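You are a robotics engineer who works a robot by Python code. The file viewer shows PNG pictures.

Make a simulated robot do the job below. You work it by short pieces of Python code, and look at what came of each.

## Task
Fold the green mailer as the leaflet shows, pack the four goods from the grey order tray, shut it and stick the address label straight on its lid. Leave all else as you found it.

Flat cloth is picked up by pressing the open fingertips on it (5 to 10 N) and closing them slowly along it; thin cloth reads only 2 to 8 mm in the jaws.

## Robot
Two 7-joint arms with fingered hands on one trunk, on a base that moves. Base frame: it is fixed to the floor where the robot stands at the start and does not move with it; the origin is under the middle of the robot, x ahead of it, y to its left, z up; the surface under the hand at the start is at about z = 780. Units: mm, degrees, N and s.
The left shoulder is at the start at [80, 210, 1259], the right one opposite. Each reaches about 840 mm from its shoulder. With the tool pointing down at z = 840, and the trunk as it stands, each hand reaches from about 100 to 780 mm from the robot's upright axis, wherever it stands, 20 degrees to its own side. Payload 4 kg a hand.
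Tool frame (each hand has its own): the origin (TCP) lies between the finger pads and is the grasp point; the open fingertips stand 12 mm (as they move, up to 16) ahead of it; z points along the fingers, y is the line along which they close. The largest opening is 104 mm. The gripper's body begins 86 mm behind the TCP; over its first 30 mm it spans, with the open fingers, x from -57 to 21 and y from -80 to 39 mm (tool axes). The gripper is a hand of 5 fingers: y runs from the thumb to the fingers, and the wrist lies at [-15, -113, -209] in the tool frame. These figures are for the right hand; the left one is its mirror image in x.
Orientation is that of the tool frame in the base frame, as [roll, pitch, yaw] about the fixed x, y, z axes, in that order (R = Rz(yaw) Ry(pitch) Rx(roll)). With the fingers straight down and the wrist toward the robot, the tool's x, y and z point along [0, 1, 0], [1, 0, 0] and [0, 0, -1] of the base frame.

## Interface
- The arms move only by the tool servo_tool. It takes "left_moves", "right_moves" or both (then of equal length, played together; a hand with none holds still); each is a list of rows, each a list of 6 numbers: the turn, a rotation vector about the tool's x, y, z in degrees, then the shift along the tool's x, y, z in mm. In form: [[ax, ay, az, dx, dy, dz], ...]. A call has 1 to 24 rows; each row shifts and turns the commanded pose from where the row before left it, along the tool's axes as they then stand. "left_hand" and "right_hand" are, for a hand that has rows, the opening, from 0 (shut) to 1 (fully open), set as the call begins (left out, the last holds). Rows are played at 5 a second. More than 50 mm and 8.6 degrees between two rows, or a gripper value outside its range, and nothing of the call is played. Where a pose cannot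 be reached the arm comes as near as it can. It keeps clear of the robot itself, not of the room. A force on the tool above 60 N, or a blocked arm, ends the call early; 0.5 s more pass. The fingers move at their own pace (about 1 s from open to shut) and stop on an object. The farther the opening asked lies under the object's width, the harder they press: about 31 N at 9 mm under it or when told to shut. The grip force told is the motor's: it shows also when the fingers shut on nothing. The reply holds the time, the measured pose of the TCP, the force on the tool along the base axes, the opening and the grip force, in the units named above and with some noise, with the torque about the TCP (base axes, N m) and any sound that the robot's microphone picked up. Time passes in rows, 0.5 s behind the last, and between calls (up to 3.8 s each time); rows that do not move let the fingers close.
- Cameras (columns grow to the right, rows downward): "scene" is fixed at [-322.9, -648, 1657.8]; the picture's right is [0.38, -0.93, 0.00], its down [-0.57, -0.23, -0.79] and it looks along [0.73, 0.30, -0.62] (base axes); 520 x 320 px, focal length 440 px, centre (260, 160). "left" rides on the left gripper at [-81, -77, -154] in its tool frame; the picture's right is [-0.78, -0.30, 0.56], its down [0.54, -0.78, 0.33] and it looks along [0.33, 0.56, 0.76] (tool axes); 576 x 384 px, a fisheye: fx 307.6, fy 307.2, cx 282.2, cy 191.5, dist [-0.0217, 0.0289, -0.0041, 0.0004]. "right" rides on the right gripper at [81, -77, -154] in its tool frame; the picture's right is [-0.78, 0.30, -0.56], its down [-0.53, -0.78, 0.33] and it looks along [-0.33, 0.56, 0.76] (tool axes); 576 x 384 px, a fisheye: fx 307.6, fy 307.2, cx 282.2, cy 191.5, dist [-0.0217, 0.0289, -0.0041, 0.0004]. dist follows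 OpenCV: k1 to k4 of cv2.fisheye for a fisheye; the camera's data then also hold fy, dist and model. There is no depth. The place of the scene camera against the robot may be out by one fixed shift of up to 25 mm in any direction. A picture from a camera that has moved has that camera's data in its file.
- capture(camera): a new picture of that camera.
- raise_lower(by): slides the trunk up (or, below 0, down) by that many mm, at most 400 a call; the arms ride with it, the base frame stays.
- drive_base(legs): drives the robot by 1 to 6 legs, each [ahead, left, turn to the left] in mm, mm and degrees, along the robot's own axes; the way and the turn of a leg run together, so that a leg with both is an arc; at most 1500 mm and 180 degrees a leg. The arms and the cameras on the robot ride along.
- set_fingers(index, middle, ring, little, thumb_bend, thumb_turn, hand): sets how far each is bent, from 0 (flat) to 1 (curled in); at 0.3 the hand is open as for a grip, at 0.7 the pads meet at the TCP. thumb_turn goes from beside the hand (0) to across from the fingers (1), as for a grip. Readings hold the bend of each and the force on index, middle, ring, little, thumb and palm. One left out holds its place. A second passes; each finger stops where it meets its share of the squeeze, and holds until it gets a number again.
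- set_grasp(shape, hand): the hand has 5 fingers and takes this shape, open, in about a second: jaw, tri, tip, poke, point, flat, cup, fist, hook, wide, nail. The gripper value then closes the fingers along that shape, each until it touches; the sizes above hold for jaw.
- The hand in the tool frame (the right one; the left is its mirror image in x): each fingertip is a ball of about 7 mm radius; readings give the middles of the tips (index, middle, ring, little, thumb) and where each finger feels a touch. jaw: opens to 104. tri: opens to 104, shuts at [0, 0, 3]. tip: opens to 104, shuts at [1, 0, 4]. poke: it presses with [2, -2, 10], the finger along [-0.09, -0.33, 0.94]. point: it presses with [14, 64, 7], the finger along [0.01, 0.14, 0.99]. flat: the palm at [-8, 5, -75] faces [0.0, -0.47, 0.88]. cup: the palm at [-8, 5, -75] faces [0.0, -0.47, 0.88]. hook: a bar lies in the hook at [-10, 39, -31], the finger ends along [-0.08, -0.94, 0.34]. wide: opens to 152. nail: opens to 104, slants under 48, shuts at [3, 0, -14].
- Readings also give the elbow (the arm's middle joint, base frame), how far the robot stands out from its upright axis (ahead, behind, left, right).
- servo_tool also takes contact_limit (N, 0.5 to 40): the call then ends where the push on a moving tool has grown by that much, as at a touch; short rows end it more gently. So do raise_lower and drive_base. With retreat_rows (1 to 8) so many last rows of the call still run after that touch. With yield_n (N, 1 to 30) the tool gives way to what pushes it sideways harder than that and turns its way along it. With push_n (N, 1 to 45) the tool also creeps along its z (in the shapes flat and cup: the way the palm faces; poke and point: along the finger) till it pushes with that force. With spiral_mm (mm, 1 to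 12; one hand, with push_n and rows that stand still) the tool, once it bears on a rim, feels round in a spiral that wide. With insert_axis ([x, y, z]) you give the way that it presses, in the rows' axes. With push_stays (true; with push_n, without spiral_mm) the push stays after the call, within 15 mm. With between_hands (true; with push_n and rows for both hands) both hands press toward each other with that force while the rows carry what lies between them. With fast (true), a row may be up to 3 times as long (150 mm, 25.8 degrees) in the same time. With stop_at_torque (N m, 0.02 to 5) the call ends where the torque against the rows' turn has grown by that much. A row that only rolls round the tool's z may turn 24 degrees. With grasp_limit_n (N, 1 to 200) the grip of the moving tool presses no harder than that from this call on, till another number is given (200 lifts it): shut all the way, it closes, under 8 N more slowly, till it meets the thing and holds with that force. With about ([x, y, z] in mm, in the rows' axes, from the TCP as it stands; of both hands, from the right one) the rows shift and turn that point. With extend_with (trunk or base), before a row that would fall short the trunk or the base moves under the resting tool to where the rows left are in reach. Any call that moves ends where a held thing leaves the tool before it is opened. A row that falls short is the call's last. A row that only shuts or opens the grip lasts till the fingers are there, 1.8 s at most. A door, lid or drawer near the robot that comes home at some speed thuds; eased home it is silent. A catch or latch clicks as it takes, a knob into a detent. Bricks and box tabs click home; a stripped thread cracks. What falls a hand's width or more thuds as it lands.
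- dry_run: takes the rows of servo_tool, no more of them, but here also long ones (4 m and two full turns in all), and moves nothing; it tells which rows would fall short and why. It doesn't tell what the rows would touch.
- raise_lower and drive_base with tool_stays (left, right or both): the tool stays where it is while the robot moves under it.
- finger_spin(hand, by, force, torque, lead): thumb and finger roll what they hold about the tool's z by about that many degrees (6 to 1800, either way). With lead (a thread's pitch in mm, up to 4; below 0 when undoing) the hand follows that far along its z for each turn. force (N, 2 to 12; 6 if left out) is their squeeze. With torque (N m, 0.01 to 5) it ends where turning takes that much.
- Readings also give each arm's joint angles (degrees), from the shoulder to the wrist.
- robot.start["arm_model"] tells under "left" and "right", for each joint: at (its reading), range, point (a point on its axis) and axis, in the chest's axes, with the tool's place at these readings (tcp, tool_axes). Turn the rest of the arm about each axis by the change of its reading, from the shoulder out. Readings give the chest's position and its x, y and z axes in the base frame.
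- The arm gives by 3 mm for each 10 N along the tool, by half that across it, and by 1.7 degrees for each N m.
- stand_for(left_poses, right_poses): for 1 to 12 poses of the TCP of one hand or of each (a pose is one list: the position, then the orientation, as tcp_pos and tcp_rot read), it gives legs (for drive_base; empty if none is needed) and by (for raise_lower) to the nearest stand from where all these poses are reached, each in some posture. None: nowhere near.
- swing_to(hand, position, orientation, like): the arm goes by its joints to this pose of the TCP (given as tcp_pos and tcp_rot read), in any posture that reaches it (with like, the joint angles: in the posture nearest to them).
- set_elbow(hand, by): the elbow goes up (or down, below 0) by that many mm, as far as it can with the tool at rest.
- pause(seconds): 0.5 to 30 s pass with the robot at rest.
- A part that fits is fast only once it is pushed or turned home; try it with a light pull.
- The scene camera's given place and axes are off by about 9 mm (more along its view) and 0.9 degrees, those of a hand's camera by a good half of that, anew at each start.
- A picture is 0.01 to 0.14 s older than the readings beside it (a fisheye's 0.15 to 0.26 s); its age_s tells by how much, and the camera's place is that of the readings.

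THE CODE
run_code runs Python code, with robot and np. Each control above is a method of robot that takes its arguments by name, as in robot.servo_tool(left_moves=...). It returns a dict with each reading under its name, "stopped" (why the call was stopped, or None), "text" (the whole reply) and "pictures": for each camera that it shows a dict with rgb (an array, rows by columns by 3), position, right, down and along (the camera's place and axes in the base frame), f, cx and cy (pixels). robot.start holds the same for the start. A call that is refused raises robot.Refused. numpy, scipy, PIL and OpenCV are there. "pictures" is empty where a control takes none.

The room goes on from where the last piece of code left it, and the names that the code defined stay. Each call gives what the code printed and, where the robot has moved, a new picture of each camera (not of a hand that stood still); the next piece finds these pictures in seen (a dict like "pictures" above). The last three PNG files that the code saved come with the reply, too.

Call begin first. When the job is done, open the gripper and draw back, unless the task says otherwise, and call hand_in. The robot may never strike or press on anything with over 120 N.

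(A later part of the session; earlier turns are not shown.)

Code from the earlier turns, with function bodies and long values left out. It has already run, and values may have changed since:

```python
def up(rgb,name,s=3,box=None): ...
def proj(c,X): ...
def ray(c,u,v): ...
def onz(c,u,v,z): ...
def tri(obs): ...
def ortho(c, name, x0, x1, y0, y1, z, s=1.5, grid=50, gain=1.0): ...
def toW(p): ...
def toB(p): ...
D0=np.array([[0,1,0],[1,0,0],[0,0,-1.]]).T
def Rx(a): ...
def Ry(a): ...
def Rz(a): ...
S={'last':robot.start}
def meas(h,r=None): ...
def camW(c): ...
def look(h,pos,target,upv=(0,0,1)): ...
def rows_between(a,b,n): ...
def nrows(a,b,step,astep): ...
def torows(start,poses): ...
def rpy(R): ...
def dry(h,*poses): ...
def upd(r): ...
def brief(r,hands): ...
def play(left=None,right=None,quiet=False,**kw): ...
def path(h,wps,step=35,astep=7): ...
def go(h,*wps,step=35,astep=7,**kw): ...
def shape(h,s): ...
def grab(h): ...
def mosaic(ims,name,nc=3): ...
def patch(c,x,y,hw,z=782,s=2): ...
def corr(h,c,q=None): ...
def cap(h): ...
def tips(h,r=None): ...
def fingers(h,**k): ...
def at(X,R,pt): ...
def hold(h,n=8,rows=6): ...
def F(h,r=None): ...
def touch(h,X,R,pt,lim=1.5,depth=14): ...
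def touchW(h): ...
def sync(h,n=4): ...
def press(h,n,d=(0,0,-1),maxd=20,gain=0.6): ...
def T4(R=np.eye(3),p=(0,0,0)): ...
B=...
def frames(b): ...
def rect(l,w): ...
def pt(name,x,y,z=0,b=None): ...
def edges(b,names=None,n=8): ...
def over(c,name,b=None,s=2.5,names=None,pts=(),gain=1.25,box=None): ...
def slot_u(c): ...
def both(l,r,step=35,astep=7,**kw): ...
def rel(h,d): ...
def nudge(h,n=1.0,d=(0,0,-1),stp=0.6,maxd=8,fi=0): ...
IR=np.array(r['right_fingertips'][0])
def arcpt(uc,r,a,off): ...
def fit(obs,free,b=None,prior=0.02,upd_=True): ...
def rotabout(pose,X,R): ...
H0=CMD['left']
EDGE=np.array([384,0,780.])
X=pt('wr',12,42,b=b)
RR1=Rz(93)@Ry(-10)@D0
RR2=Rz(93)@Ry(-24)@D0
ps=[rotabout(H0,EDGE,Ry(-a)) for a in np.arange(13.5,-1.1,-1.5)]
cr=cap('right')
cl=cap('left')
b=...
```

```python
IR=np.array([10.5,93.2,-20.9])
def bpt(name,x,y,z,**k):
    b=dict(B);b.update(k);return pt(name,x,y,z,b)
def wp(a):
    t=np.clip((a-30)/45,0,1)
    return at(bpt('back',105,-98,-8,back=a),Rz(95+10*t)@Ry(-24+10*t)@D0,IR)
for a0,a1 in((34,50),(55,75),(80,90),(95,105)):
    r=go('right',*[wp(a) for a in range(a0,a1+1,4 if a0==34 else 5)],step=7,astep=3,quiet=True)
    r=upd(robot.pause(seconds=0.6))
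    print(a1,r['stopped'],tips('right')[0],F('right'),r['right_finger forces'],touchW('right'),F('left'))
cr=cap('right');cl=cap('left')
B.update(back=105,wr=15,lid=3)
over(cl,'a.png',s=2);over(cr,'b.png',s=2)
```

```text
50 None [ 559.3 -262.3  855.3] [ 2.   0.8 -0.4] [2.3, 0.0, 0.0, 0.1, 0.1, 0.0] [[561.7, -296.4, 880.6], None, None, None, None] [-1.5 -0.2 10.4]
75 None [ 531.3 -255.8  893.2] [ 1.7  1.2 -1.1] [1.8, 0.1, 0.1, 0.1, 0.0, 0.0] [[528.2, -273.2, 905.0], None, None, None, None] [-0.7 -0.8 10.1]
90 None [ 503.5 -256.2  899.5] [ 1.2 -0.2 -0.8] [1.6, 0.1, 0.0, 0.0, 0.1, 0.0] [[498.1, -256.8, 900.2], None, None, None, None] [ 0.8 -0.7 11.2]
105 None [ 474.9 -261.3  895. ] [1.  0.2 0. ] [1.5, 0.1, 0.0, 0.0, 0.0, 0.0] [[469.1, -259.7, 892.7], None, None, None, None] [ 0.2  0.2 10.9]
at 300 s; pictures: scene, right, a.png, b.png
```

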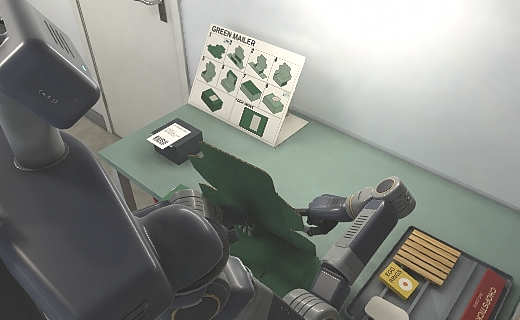

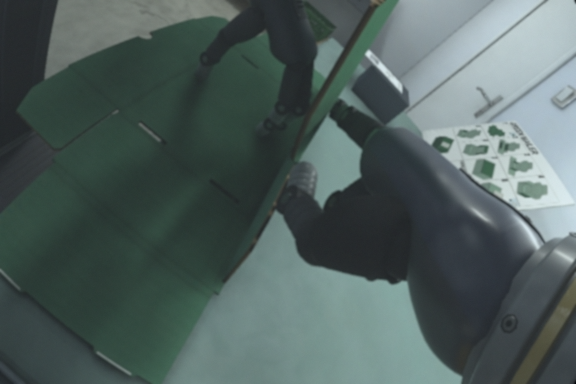

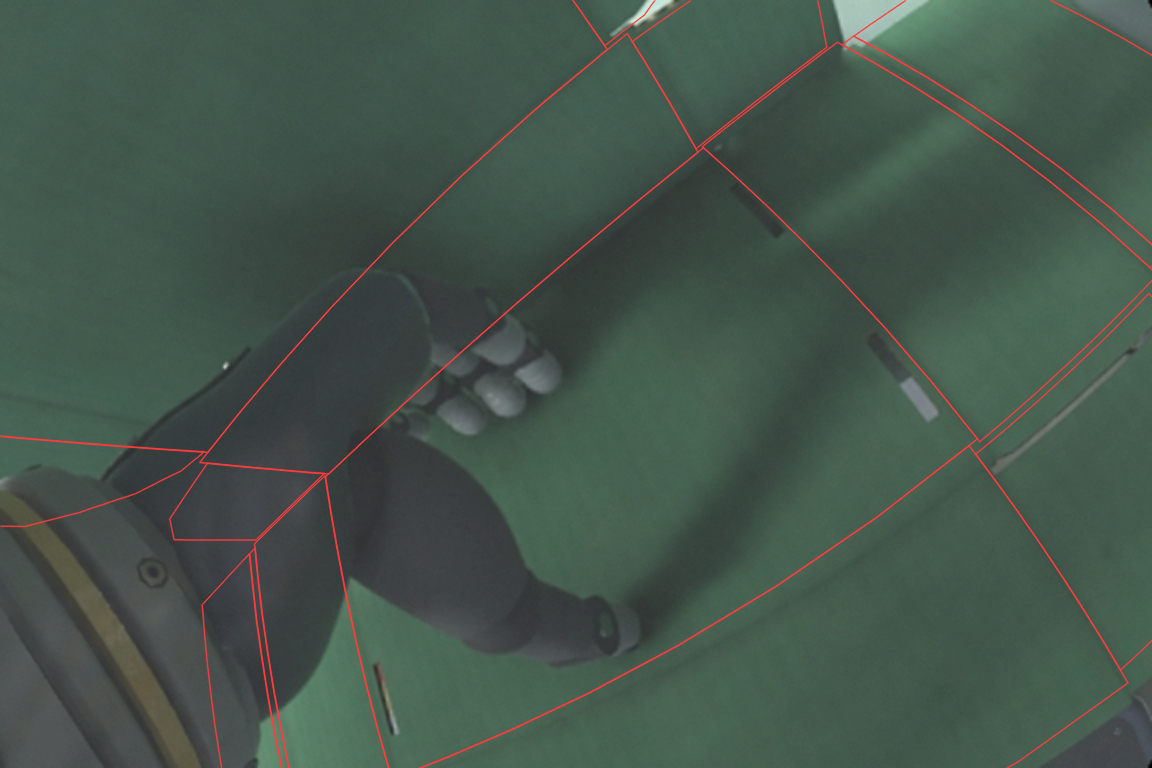

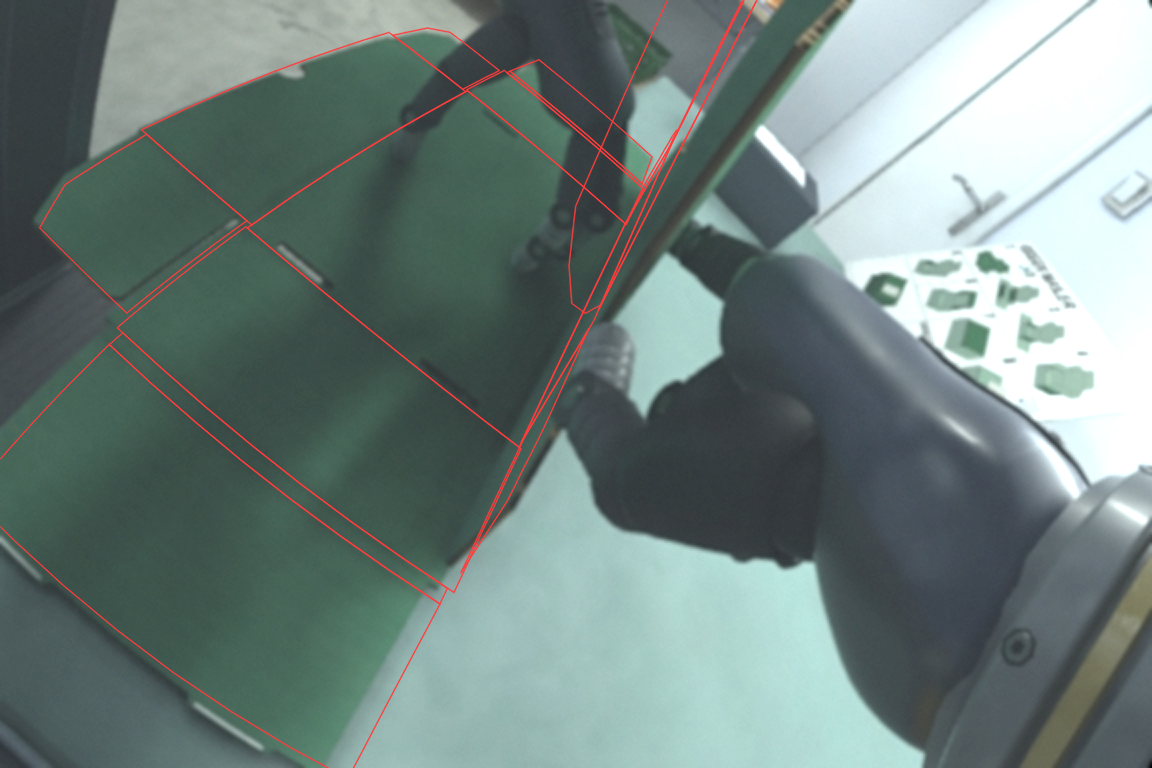

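```python
for a in (100,95,90,85,80,75,70,65,60):
    r=go('right',wp(a),step=7,astep=3,quiet=True)
    r=upd(robot.pause(seconds=0.6))
    print(a,r['right_finger forces'],touchW('right'))
    if touchW('right') is None: break
cr=cap('right');B.update(back=a+3,wr=5,lid=0,yaw=4,u=408);over(cr,'b.png',s=2)
```

```text
100 [0.8, 0.1, 0.0, 0.0, 0.0, 0.1] [[478.7, -259.8, 899.7], None, None, None, None]
95 [0.7, 0.0, 0.0, 0.1, 0.0, 0.0] [[490.6, -261.8, 894.3], None, None, None, None]
90 [0.9, 0.0, 0.0, 0.0, 0.0, 0.0] [[495.6, -261.6, 892.3], None, None, None, None]
85 [0.7, 0.0, 0.0, 0.0, 0.0, 0.0] [[495.2, -262.0, 896.2], None, None, None, None]
80 [0.2, 0.0, 0.1, 0.0, 0.1, 0.0] None
at 309 s; pictures: scene, right, left, b.png
```

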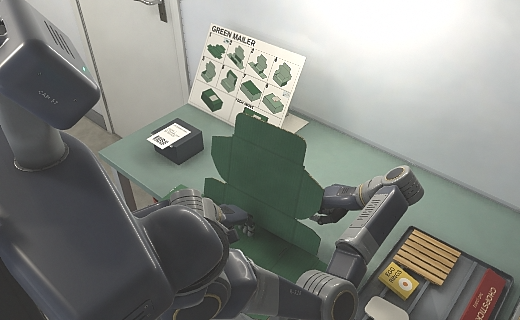

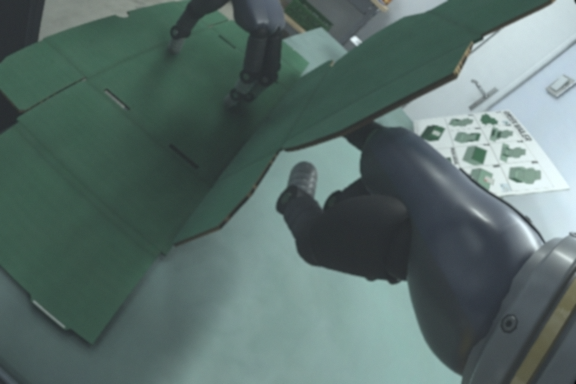

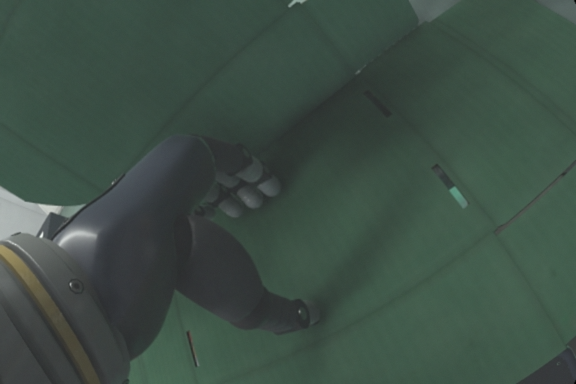

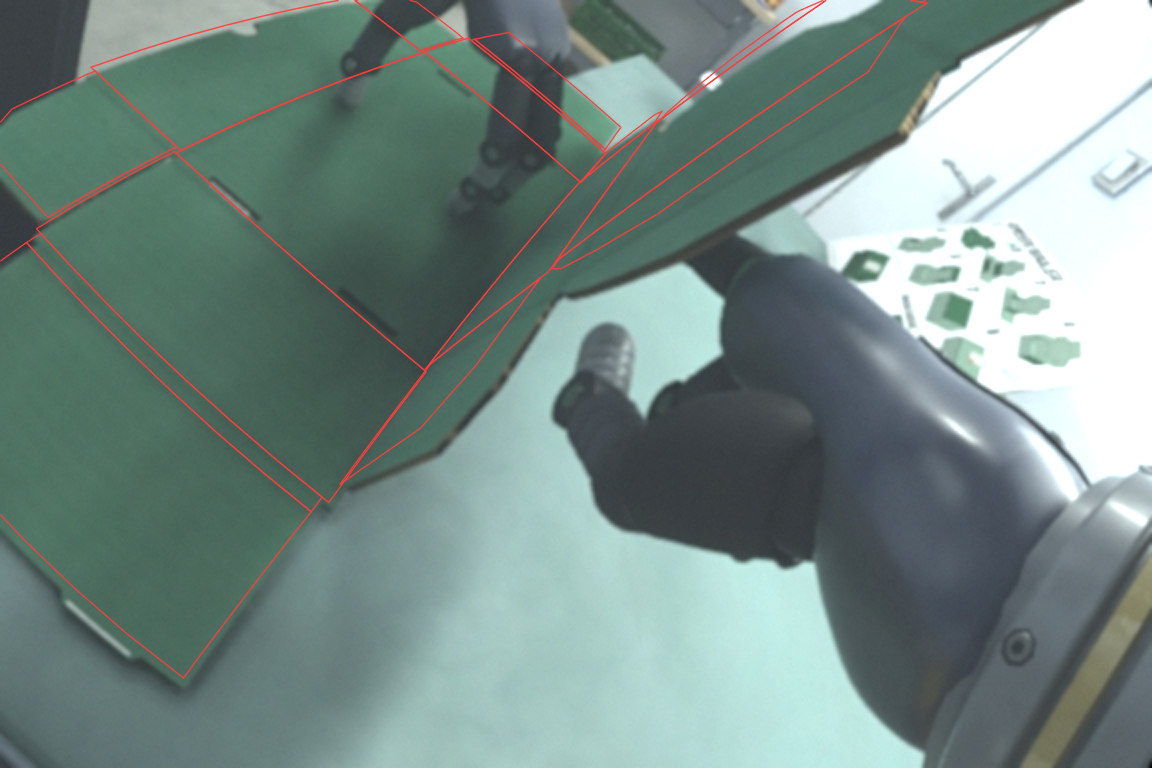

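```python
go('right',wp(70),wp(58),step=7,astep=3)
c1=cap('right');upd(robot.pause(seconds=20));c2=cap('right')
up(c1['rgb'],'a.png',2);up(c2['rgb'],'b.png',2)
```

```text
t=311 stop=None
  right: p=[ 575.6 -344.6  824.1] err=[-3.7  3.4  5.7] F=[ 0.  -0.3  0.6] w=48.1 ff=[0.0, 0.0, 0.0, 0.0, 0.0, 0.0]
  > right joints allow a turn about the tool's z of: [180.0, -30.0]
at 331 s; pictures: scene, right, a.png, b.png
```

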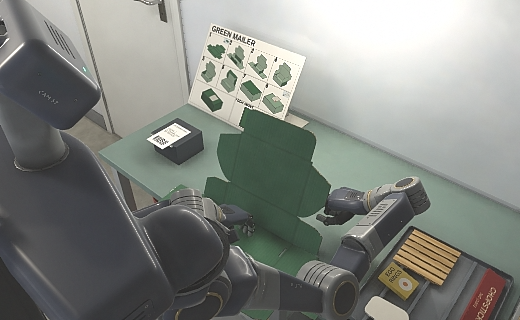

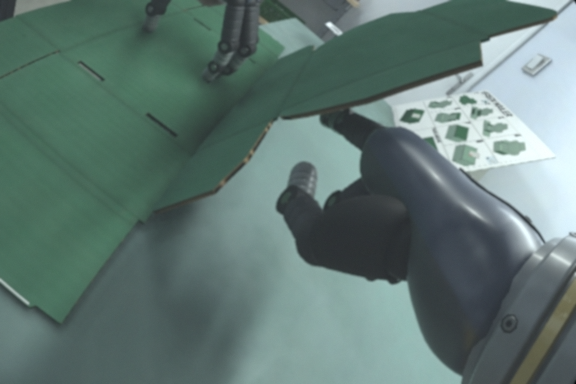

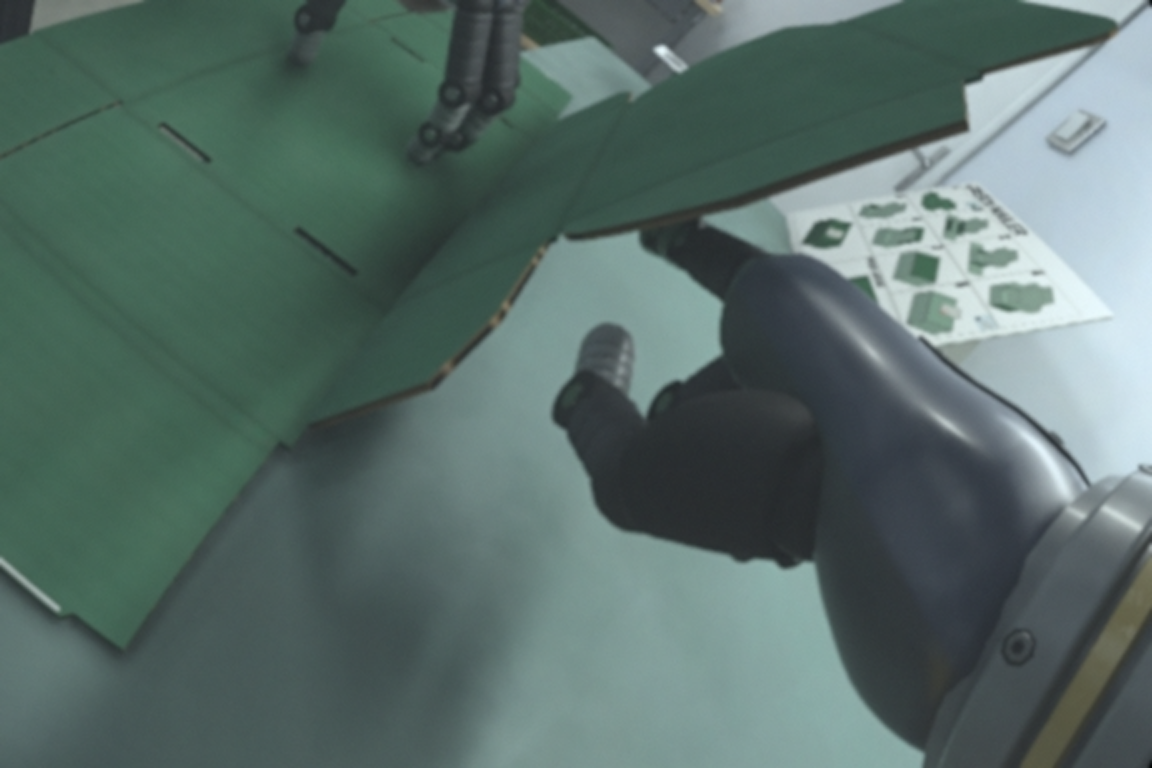

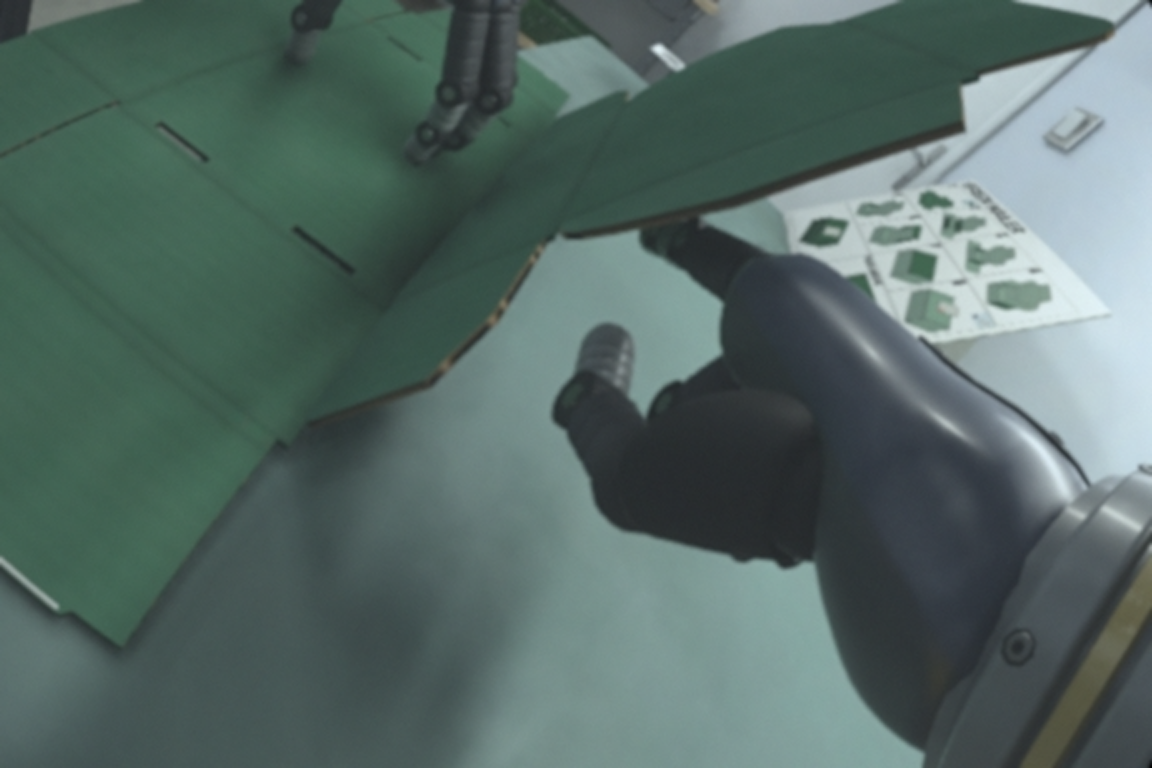

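```python
cl=cap('left')
b=fit([(c2,'ebr',72,3,155,213),(c2,'ebr',72,57,216,191),(c2,'wr',0,2,282,117),(c2,'ir',73,71,61,322),(c2,'wr',65,119,481,62),(c2,'base',56,-111.5,176,135),(c2,'base',-56,-111.5,79,62),(c2,'lid',149,-106.5,489,37),(c2,'ebl',72,-57,283,64)][:-1],['u','v','yaw','back','lid','wr','ebr'])
over(c2,'b.png',s=2);over(cl,'a.png',s=2)
print(sync('right'))
```

```text
{'u': 406.1, 'v': -181.2, 'yaw': 4.4, 'back': 65.6, 'lid': 1.8, 'wr': 8.0, 'ebr': -1.5} res [-3. -0.  1.  0.  1. -6. -0.  1.  1. -0.  0. -0.  0. -3. -0.  0.]
[-4.3  1.9  5.4]
at 333 s; pictures: scene, b.png, a.png
```

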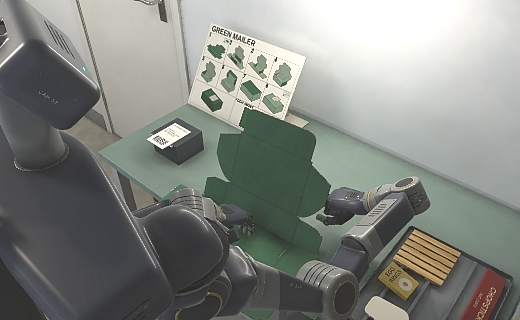

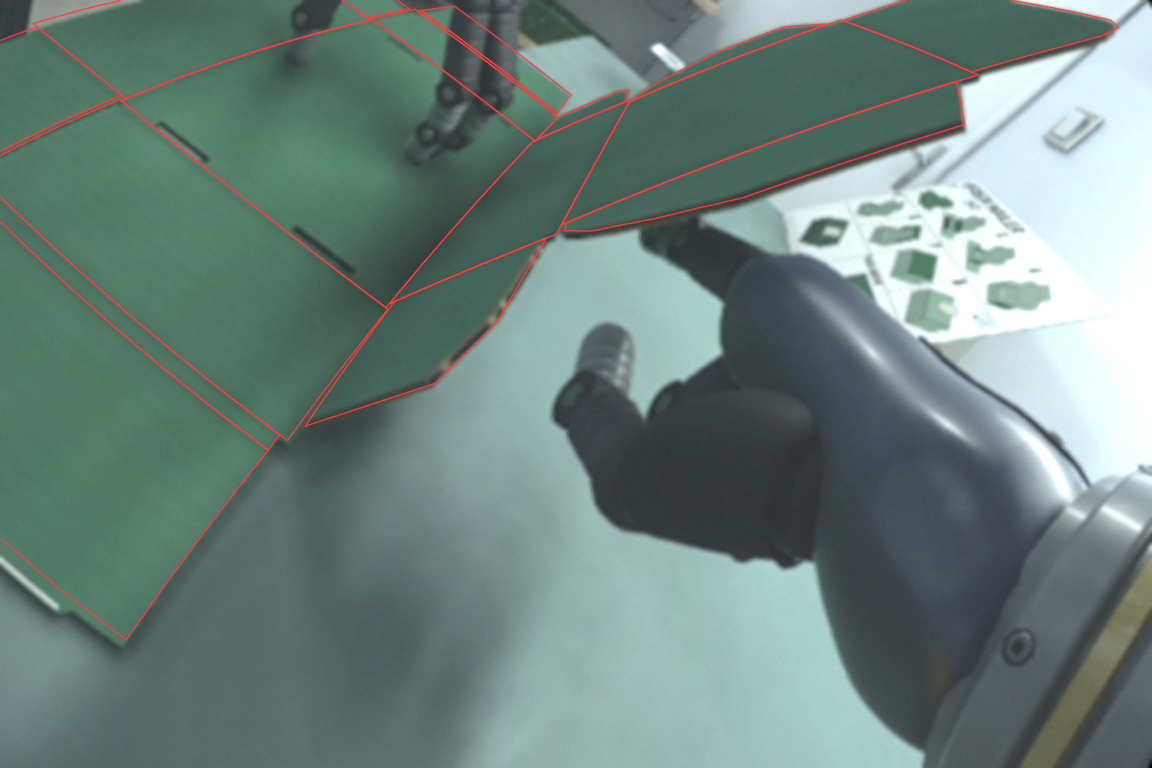

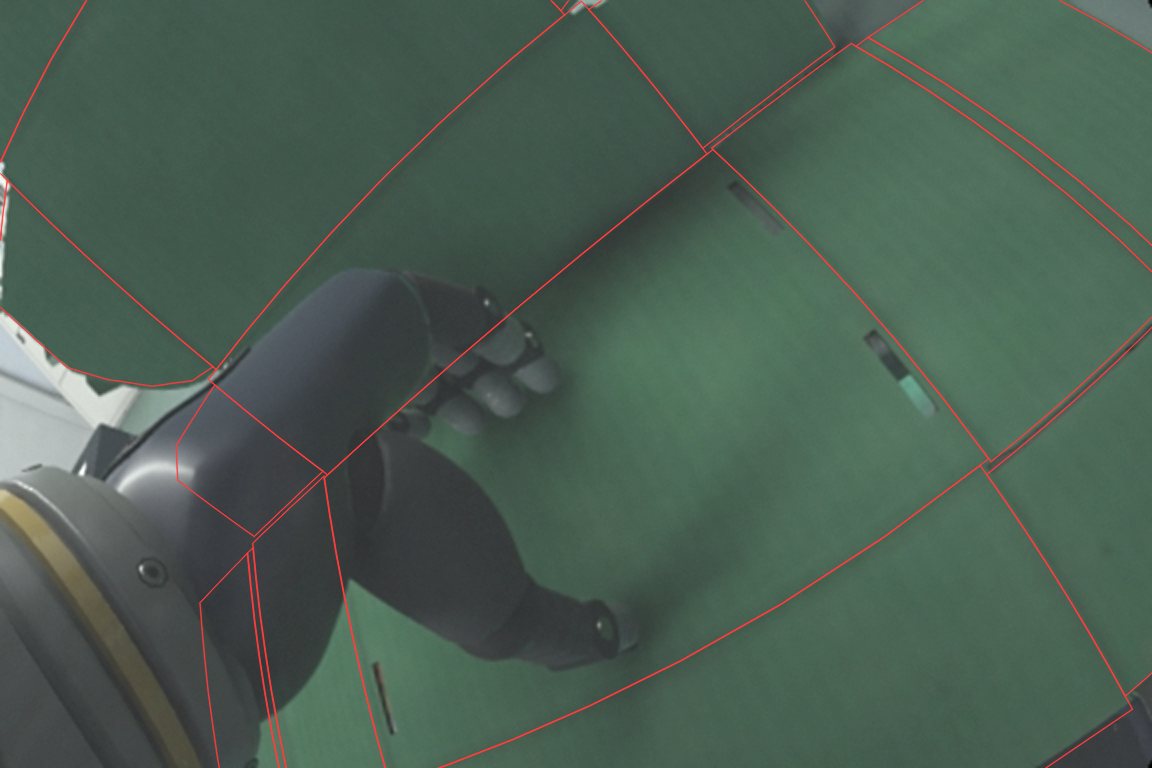

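```python
go('left',rel('left',(0,0,25)),((335,-180,825),D0),quiet=True)
shape('left','flat');r=fingers('left',index=0.075,middle=0.04,ring=0.065,little=0.12)
print(sync('left'));FL=np.array(S['last']['left_fingertips']);print(FL)
RL=Rz(4)@D0
X=pt('base',38,0)
go('left',at(X+[0,0,20],RL,FL[1]),quiet=True);print(tips('left'))
go('left',at(X+[0,0,0],RL,FL[1]),step=2,contact_limit=3)
press('left',10);print(touchW('left'))
```

```text
[-0.1  0.8 -1. ]
[[ -9.6  88.2 -16.3]
 [ 10.5 100.8 -13.6]
 [ 31.3  91.  -17.2]
 [ 52.2  69.3 -28.1]
 [-40.2  57.1 -47.2]]
[[ 432.5 -200.   805.5]
 [ 443.8 -179.1  802.9]
 [ 432.8 -159.   806.7]
 [ 409.8 -139.6  817.7]
 [ 403.5 -232.7  836.2]]
t=342 stop=stopped in row 10 (left hand): the force on the tool changed by as much as was asked; the commanded pose now lies on the row's line, as far along as the tool got
  left: p=[ 344.8 -195.2  772.9] err=[0.7 0.6 4.5] F=[ 0.7 -0.4  1.5] w=38.7 ff=[0.1, 2.5, 0.1, 0.0, 0.0, 0.0]
  > left joints allow a turn about the tool's z of: [270.0, -30.0]
  > stopped in row 10 (left hand): the force on the tool changed by as much as was asked; the commanded pose now lies on the row's line, as far along as the tool got
press left 9.3 [1.7 0.8 9.8] [0.9, 8.6, 0.4, 0.1, 0.0, 0.0]
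[[436.8, -201.2, 782.4], [446.2, -179.0, 781.5], None, None, None]
at 350 s; pictures: scene, left
```

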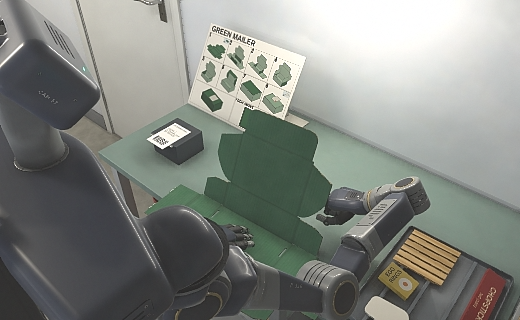

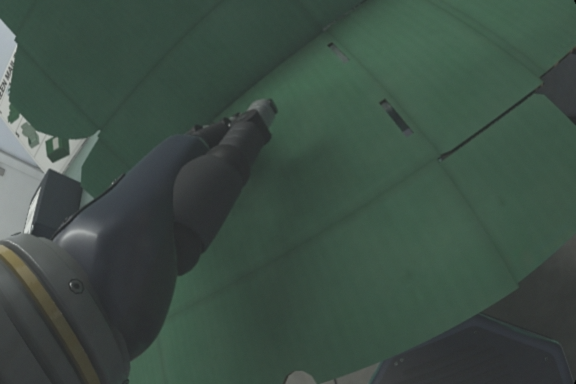

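```python
def wp2(a):
    t=np.clip((a-65)/35,0,1)
    return at(bpt('back',100-10*t,-98+78*t,-8,back=a),Rz(102+13*t)@Ry(-14+8*t)@D0,IR)
def angle_of(name,X,par='base'):
    # angle of point X about the hinge of panel name
    b=dict(B);key={'back':'back','front':'front','sl':'sl','sr':'sr','lid':'lid','tuck':'tuck','wl':'wl','wr':'wr','efl':'efl','efr':'efr','ebl':'ebl','ebr':'ebr'}[name];b[key]=0
    q=np.linalg.inv(frames(b)[name])@np.r_[X,1];return round(float(np.degrees(np.arctan2(q[2],q[0]))),1),round(float(np.hypot(q[0],q[2])),1),round(float(q[1]),1)
dry('right',*[wp2(a) for a in range(65,136,10)])
for seq in (range(65,101,5),range(105,121,5),(124,128)):
    r=go('right',*[wp2(a) for a in seq],step=8,astep=3,quiet=True)
    r=upd(robot.pause(seconds=0.6));t=touchW('right')
    print(r['right_finger forces'],t,angle_of('back',t[0]) if t and t[0] else None,F('left'),r['left_finger forces'])
cr=cap('right');b=dict(B);b.update(back=125);over(cr,'b.png',b,s=2)
```

```text
every row is in reach
right fingertips at the last pose, as now bent (base frame): [[336.0, -329.0, 850.0], [367.0, -430.0, 876.0], [382.0, -432.0, 880.0], [394.0, -431.0, 885.0], [335.0, -392.0, 849.0]]
[1.8, 0.0, 0.1, 0.0, 0.0, 0.0] [[470.3, -196.8, 861.9], None, None, None, None] (99.4, 81.0, -20.5) [-0.6  0.2 11.1] [1.6, 8.8, 0.0, 0.0, 0.1, 0.0]
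[0.5, 0.0, 0.0, 0.0, 0.8, 0.0] [[448.8, -190.7, 867.5], None, None, None, [458.5, -253.4, 856.6]] (111.8, 92.1, -12.8) [ 0.5 -0.5  9. ] [0.3, 8.3, 0.3, 0.0, 0.0, 0.0]
[2.0, 0.0, 0.0, 0.0, 0.0, 0.1] [[431.3, -194.0, 858.6], None, None, None, None] (124.1, 92.5, -14.7) [-0.7  2.3 11.3] [2.9, 8.4, 0.1, 0.0, 0.0, 0.0]
at 358 s; pictures: scene, right, b.png
```

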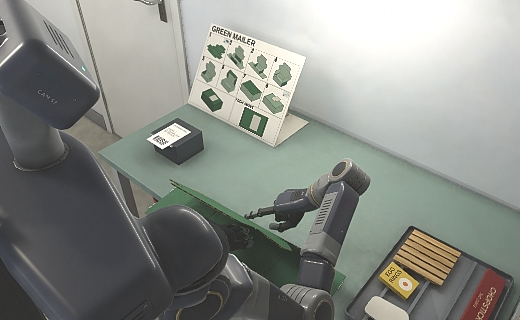

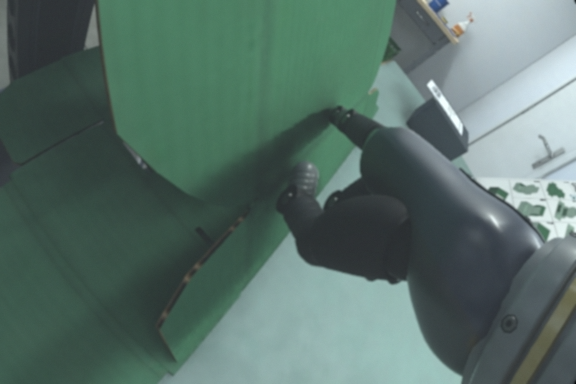

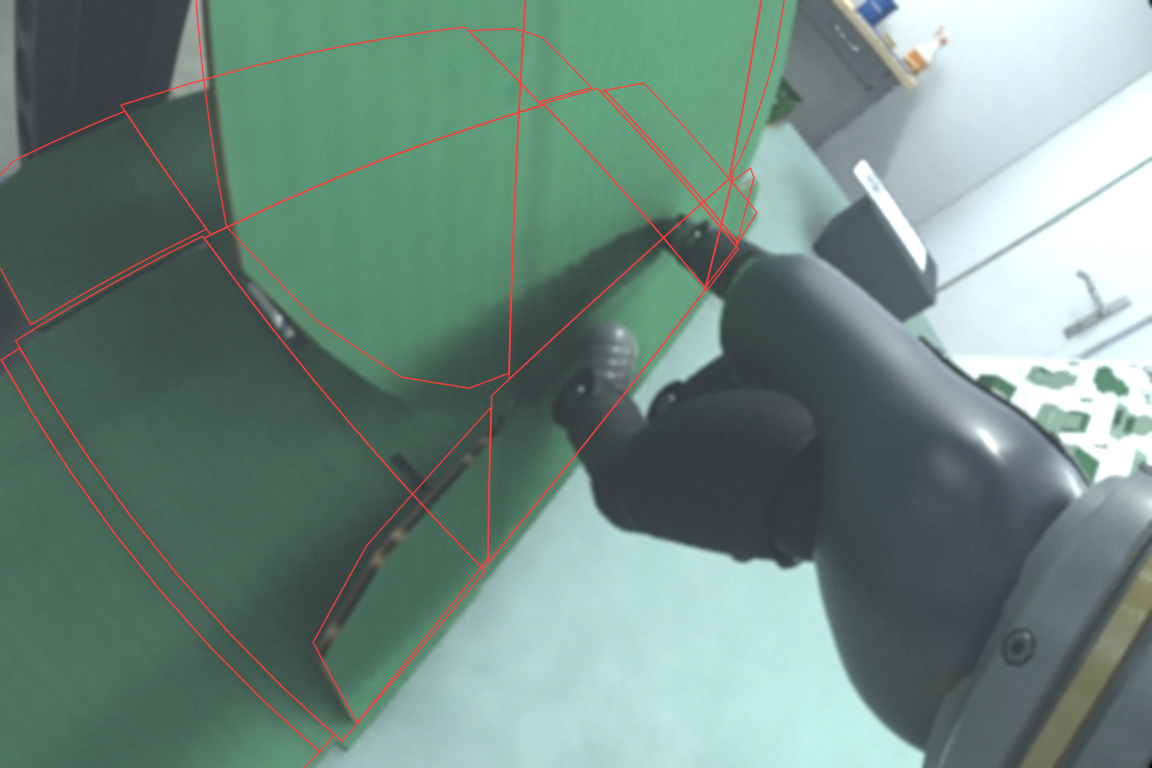

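```python
go('right',wp2(132),step=4,quiet=True);upd(robot.pause(seconds=0.6));t=touchW('right');print(angle_of('back',t[0]),S['last']['right_finger forces'])
go('right',*[wp2(a) for a in range(125,64,-5)],step=8,astep=3)
cr=cap('right');b=dict(B);b.update(back=88);over(cr,'b.png',b,s=2)
```

```text
(130.3, 96.0, -18.0) [1.5, 0.1, 0.1, 0.0, 0.0, 0.0]
t=366 stop=None
  right: p=[ 567.  -349.6  826. ] err=[ 0.2  0.9 -0.4] F=[0.4 1.  0.2] w=47.6 ff=[0.0, 0.1, 0.0, 0.0, 0.0, 0.0]
  > right joints allow a turn about the tool's z of: [180.0, -40.0]
at 366 s; pictures: scene, right, b.png
```

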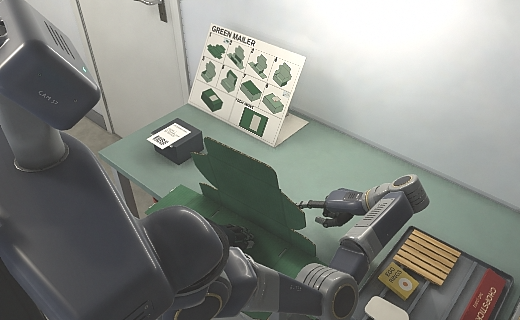

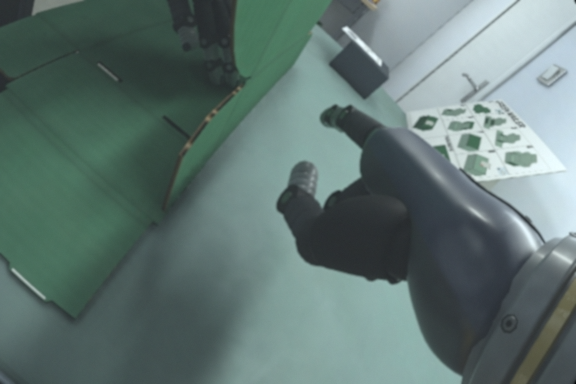

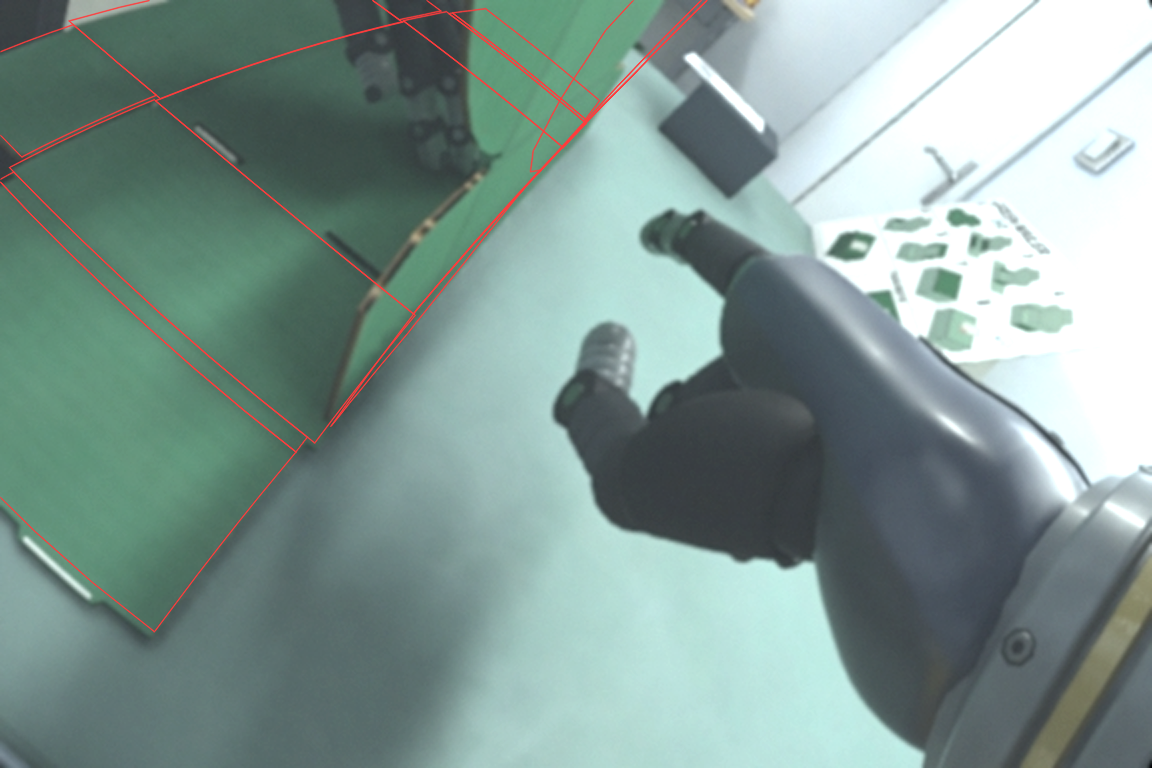

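```python
b=fit([(cr,'ebr',72,3,165,208),(cr,'ebr',72,57,181,154),(cr,'wr',0,2,248,78),(cr,'ir',73,71,76,318),(cr,'base',56,-111.5,190,139),(cr,'base',-56,-111.5,98,63),(cr,'sr',76,77,156,223)],['u','v','yaw','back'])
over(cr,'b.png',s=2);over(cap('scene'),'a.png',s=3)
```

```text
{'u': 408.5, 'v': -181.3, 'yaw': 3.9, 'back': 102.3} res [-0.  5.  1. -2.  0. -8. -2.  2.  1. -0. -0. -2.  1. -0.]
at 366 s; pictures: b.png, a.png
```

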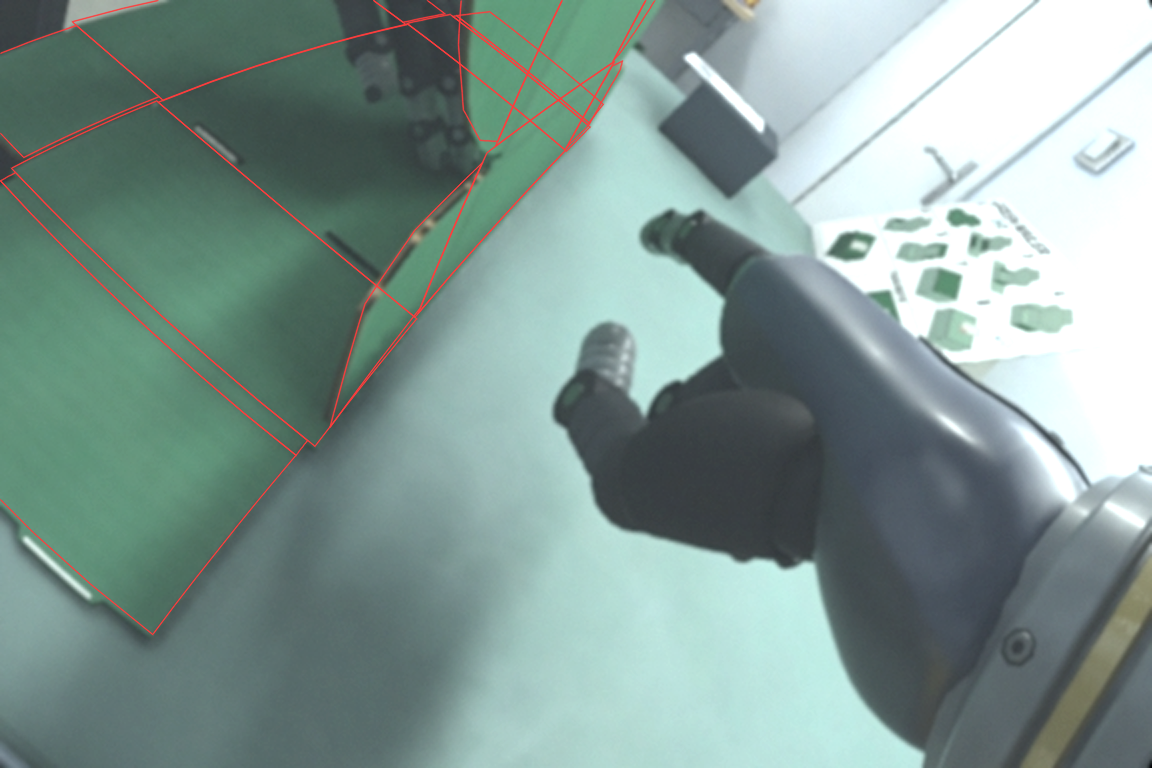

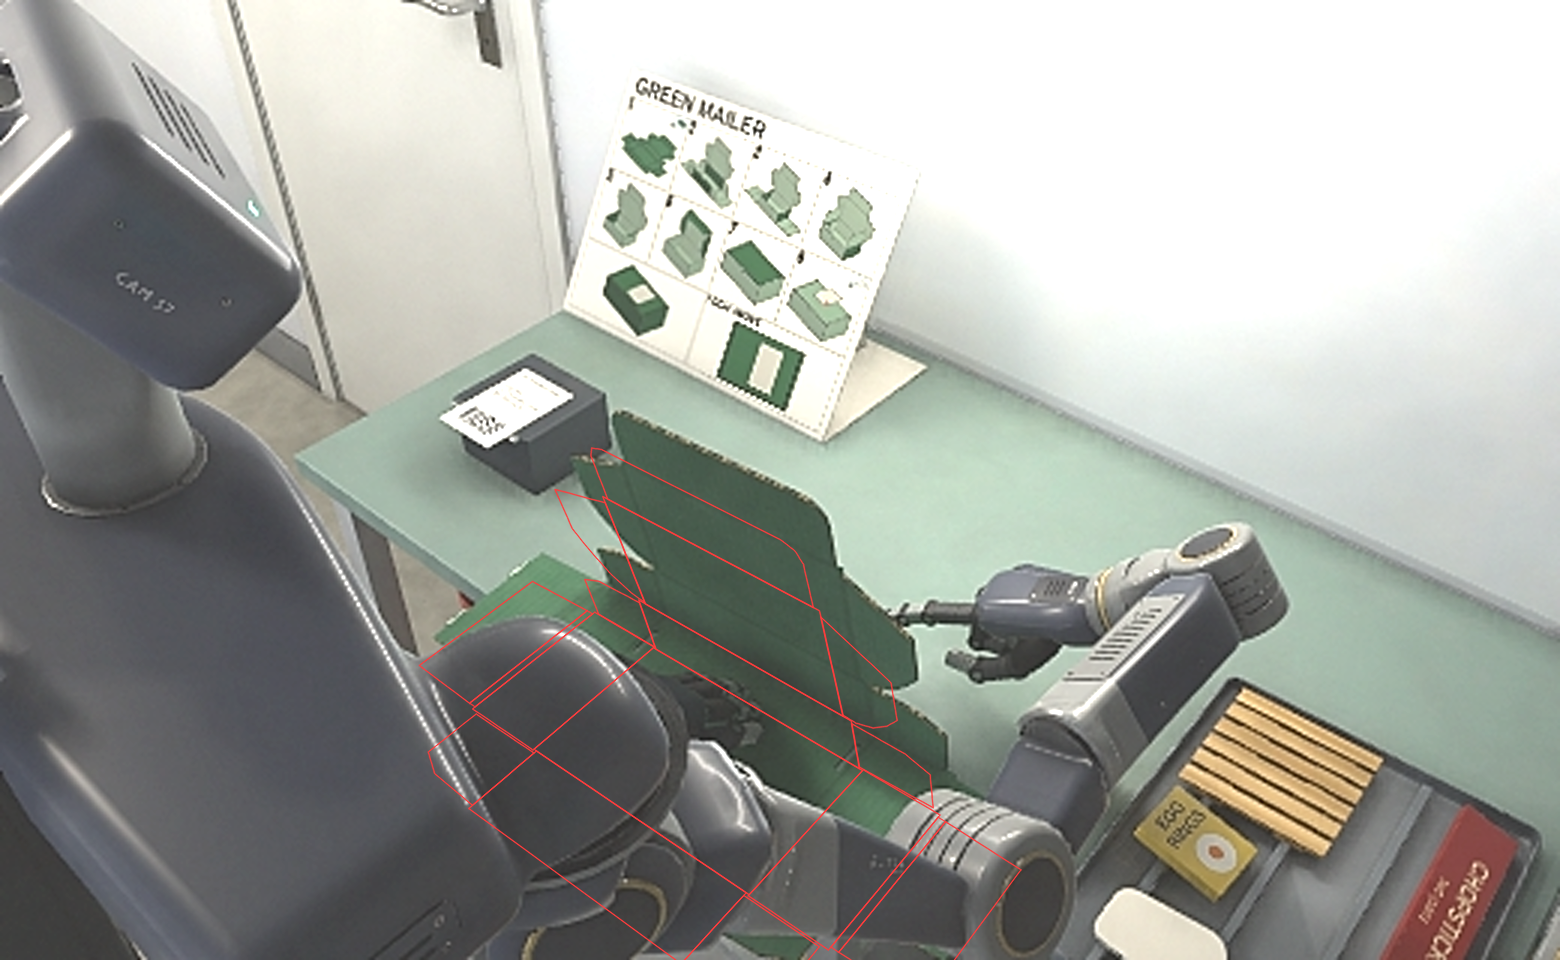

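```python
r=fingers('left',index=0.11,ring=0.10);print(r['left_finger forces'],F('left'))
Rp=Rz(62)@Ry(-5)@D0
go('right',at((560,-400,885),Rz(95)@Ry(-8)@D0,IR),at((430,-400,885),Rz(80)@Ry(-8)@D0,IR),at((425,-330,885),Rp,IR),quiet=True)
def wp3(a): return at(bpt('back',98,-80,8,back=a),Rp,IR)
go('right',wp3(115),wp3(105),step=10,quiet=True)
for seq in ((100,95,90,85,80),(75,70,65),(60,55)):
    r=go('right',*[wp3(a) for a in seq],step=8,astep=3,quiet=True)
    r=upd(robot.pause(seconds=0.6));t=touchW('right')
    print(r['right_finger forces'],t,angle_of('back',t[0]) if t and t[0] else None,F('left'),r['left_finger forces'])
cr=cap('right');b=dict(B);b.update(back=58);over(cr,'b.png',b,s=2)
```

```text
[9.8, 0.2, 2.7, 0.1, 0.0, 0.0] [ 1.3  1.9 11.9]
[0.1, 0.0, 0.0, 0.5, 0.0, 0.1] [None, None, None, [518.7, -347.9, 931.1], None] None [ 3.4 -0.1 13.8] [9.6, 0.4, 3.3, 0.0, 0.0, 0.0]
[0.7, 0.0, 0.1, 0.0, 0.0, 0.0] [[532.2, -248.4, 871.9], None, None, None, None] (64.5, 99.6, -75.4) [ 3.3 -0.6 13.2] [9.9, 0.1, 3.3, 0.0, 0.0, 0.0]
[0.6, 0.0, 0.0, 0.0, 0.0, 0.0] [[543.3, -252.2, 863.0], None, None, None, None] (56.5, 97.1, -79.9) [ 1.  -0.1 13.3] [6.3, 4.1, 2.8, 0.0, 0.1, 0.0]
at 380 s; pictures: scene, right, b.png
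```

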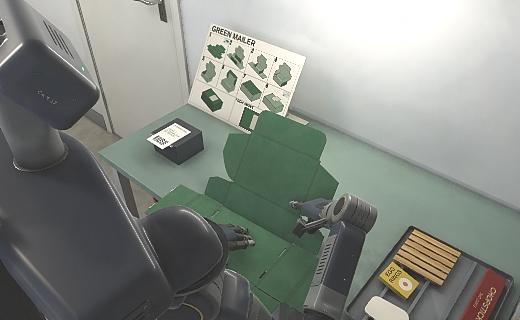

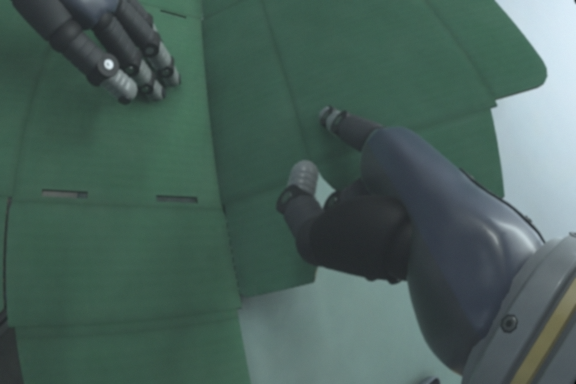

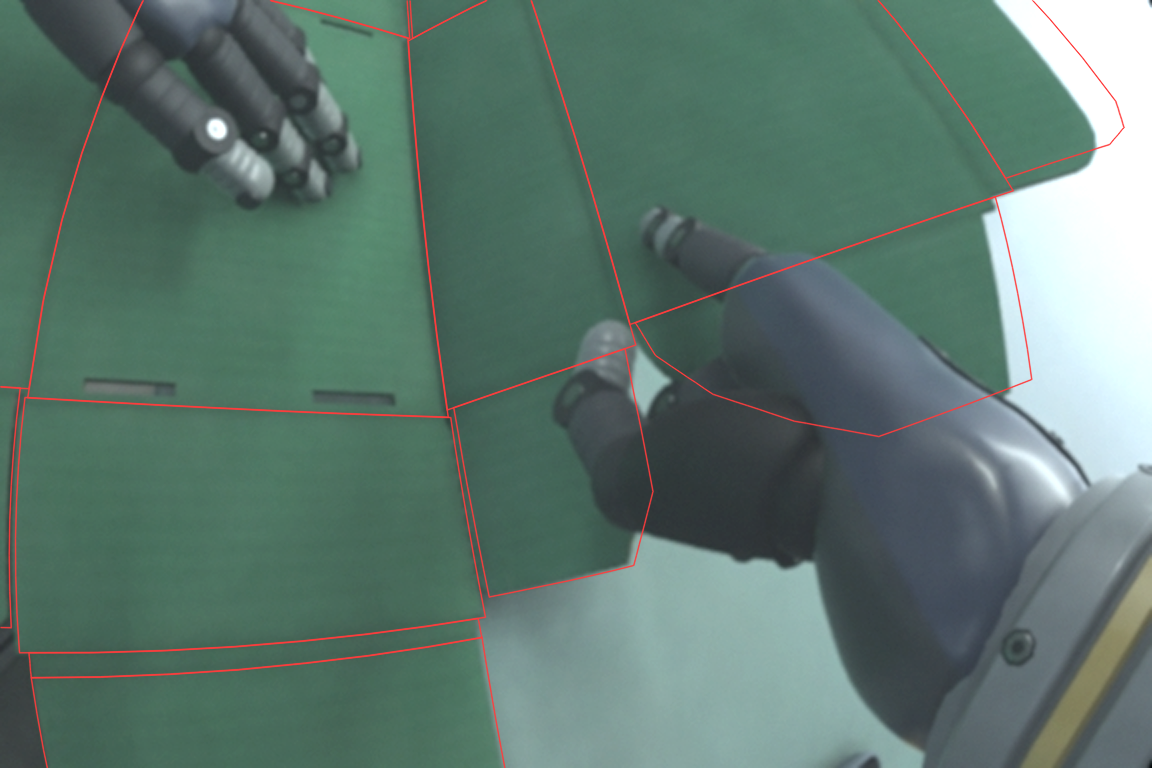

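```python
go('right',*[wp3(a) for a in range(60,116,5)],step=8,astep=3,quiet=True)
go('right',at((440,-380,885),Rz(85)@Ry(-8)@D0,IR),at((500,-410,885),Rz(95)@Ry(-8)@D0,IR))
cr=cap('right');b=dict(B);b.update(back=85);over(cr,'b.png',b,s=2)
```

```text
t=388 stop=None
  right: p=[ 517.7 -499.2  852. ] err=[-0.5 -1.1  0.7] F=[ 0.2  0.4 -0.4] w=47.8 ff=[0.0, 0.1, 0.0, 0.1, 0.1, 0.0]
  > right joints allow a turn about the tool's z of: [170.0, -80.0]
at 388 s; pictures: scene, right, b.png
```

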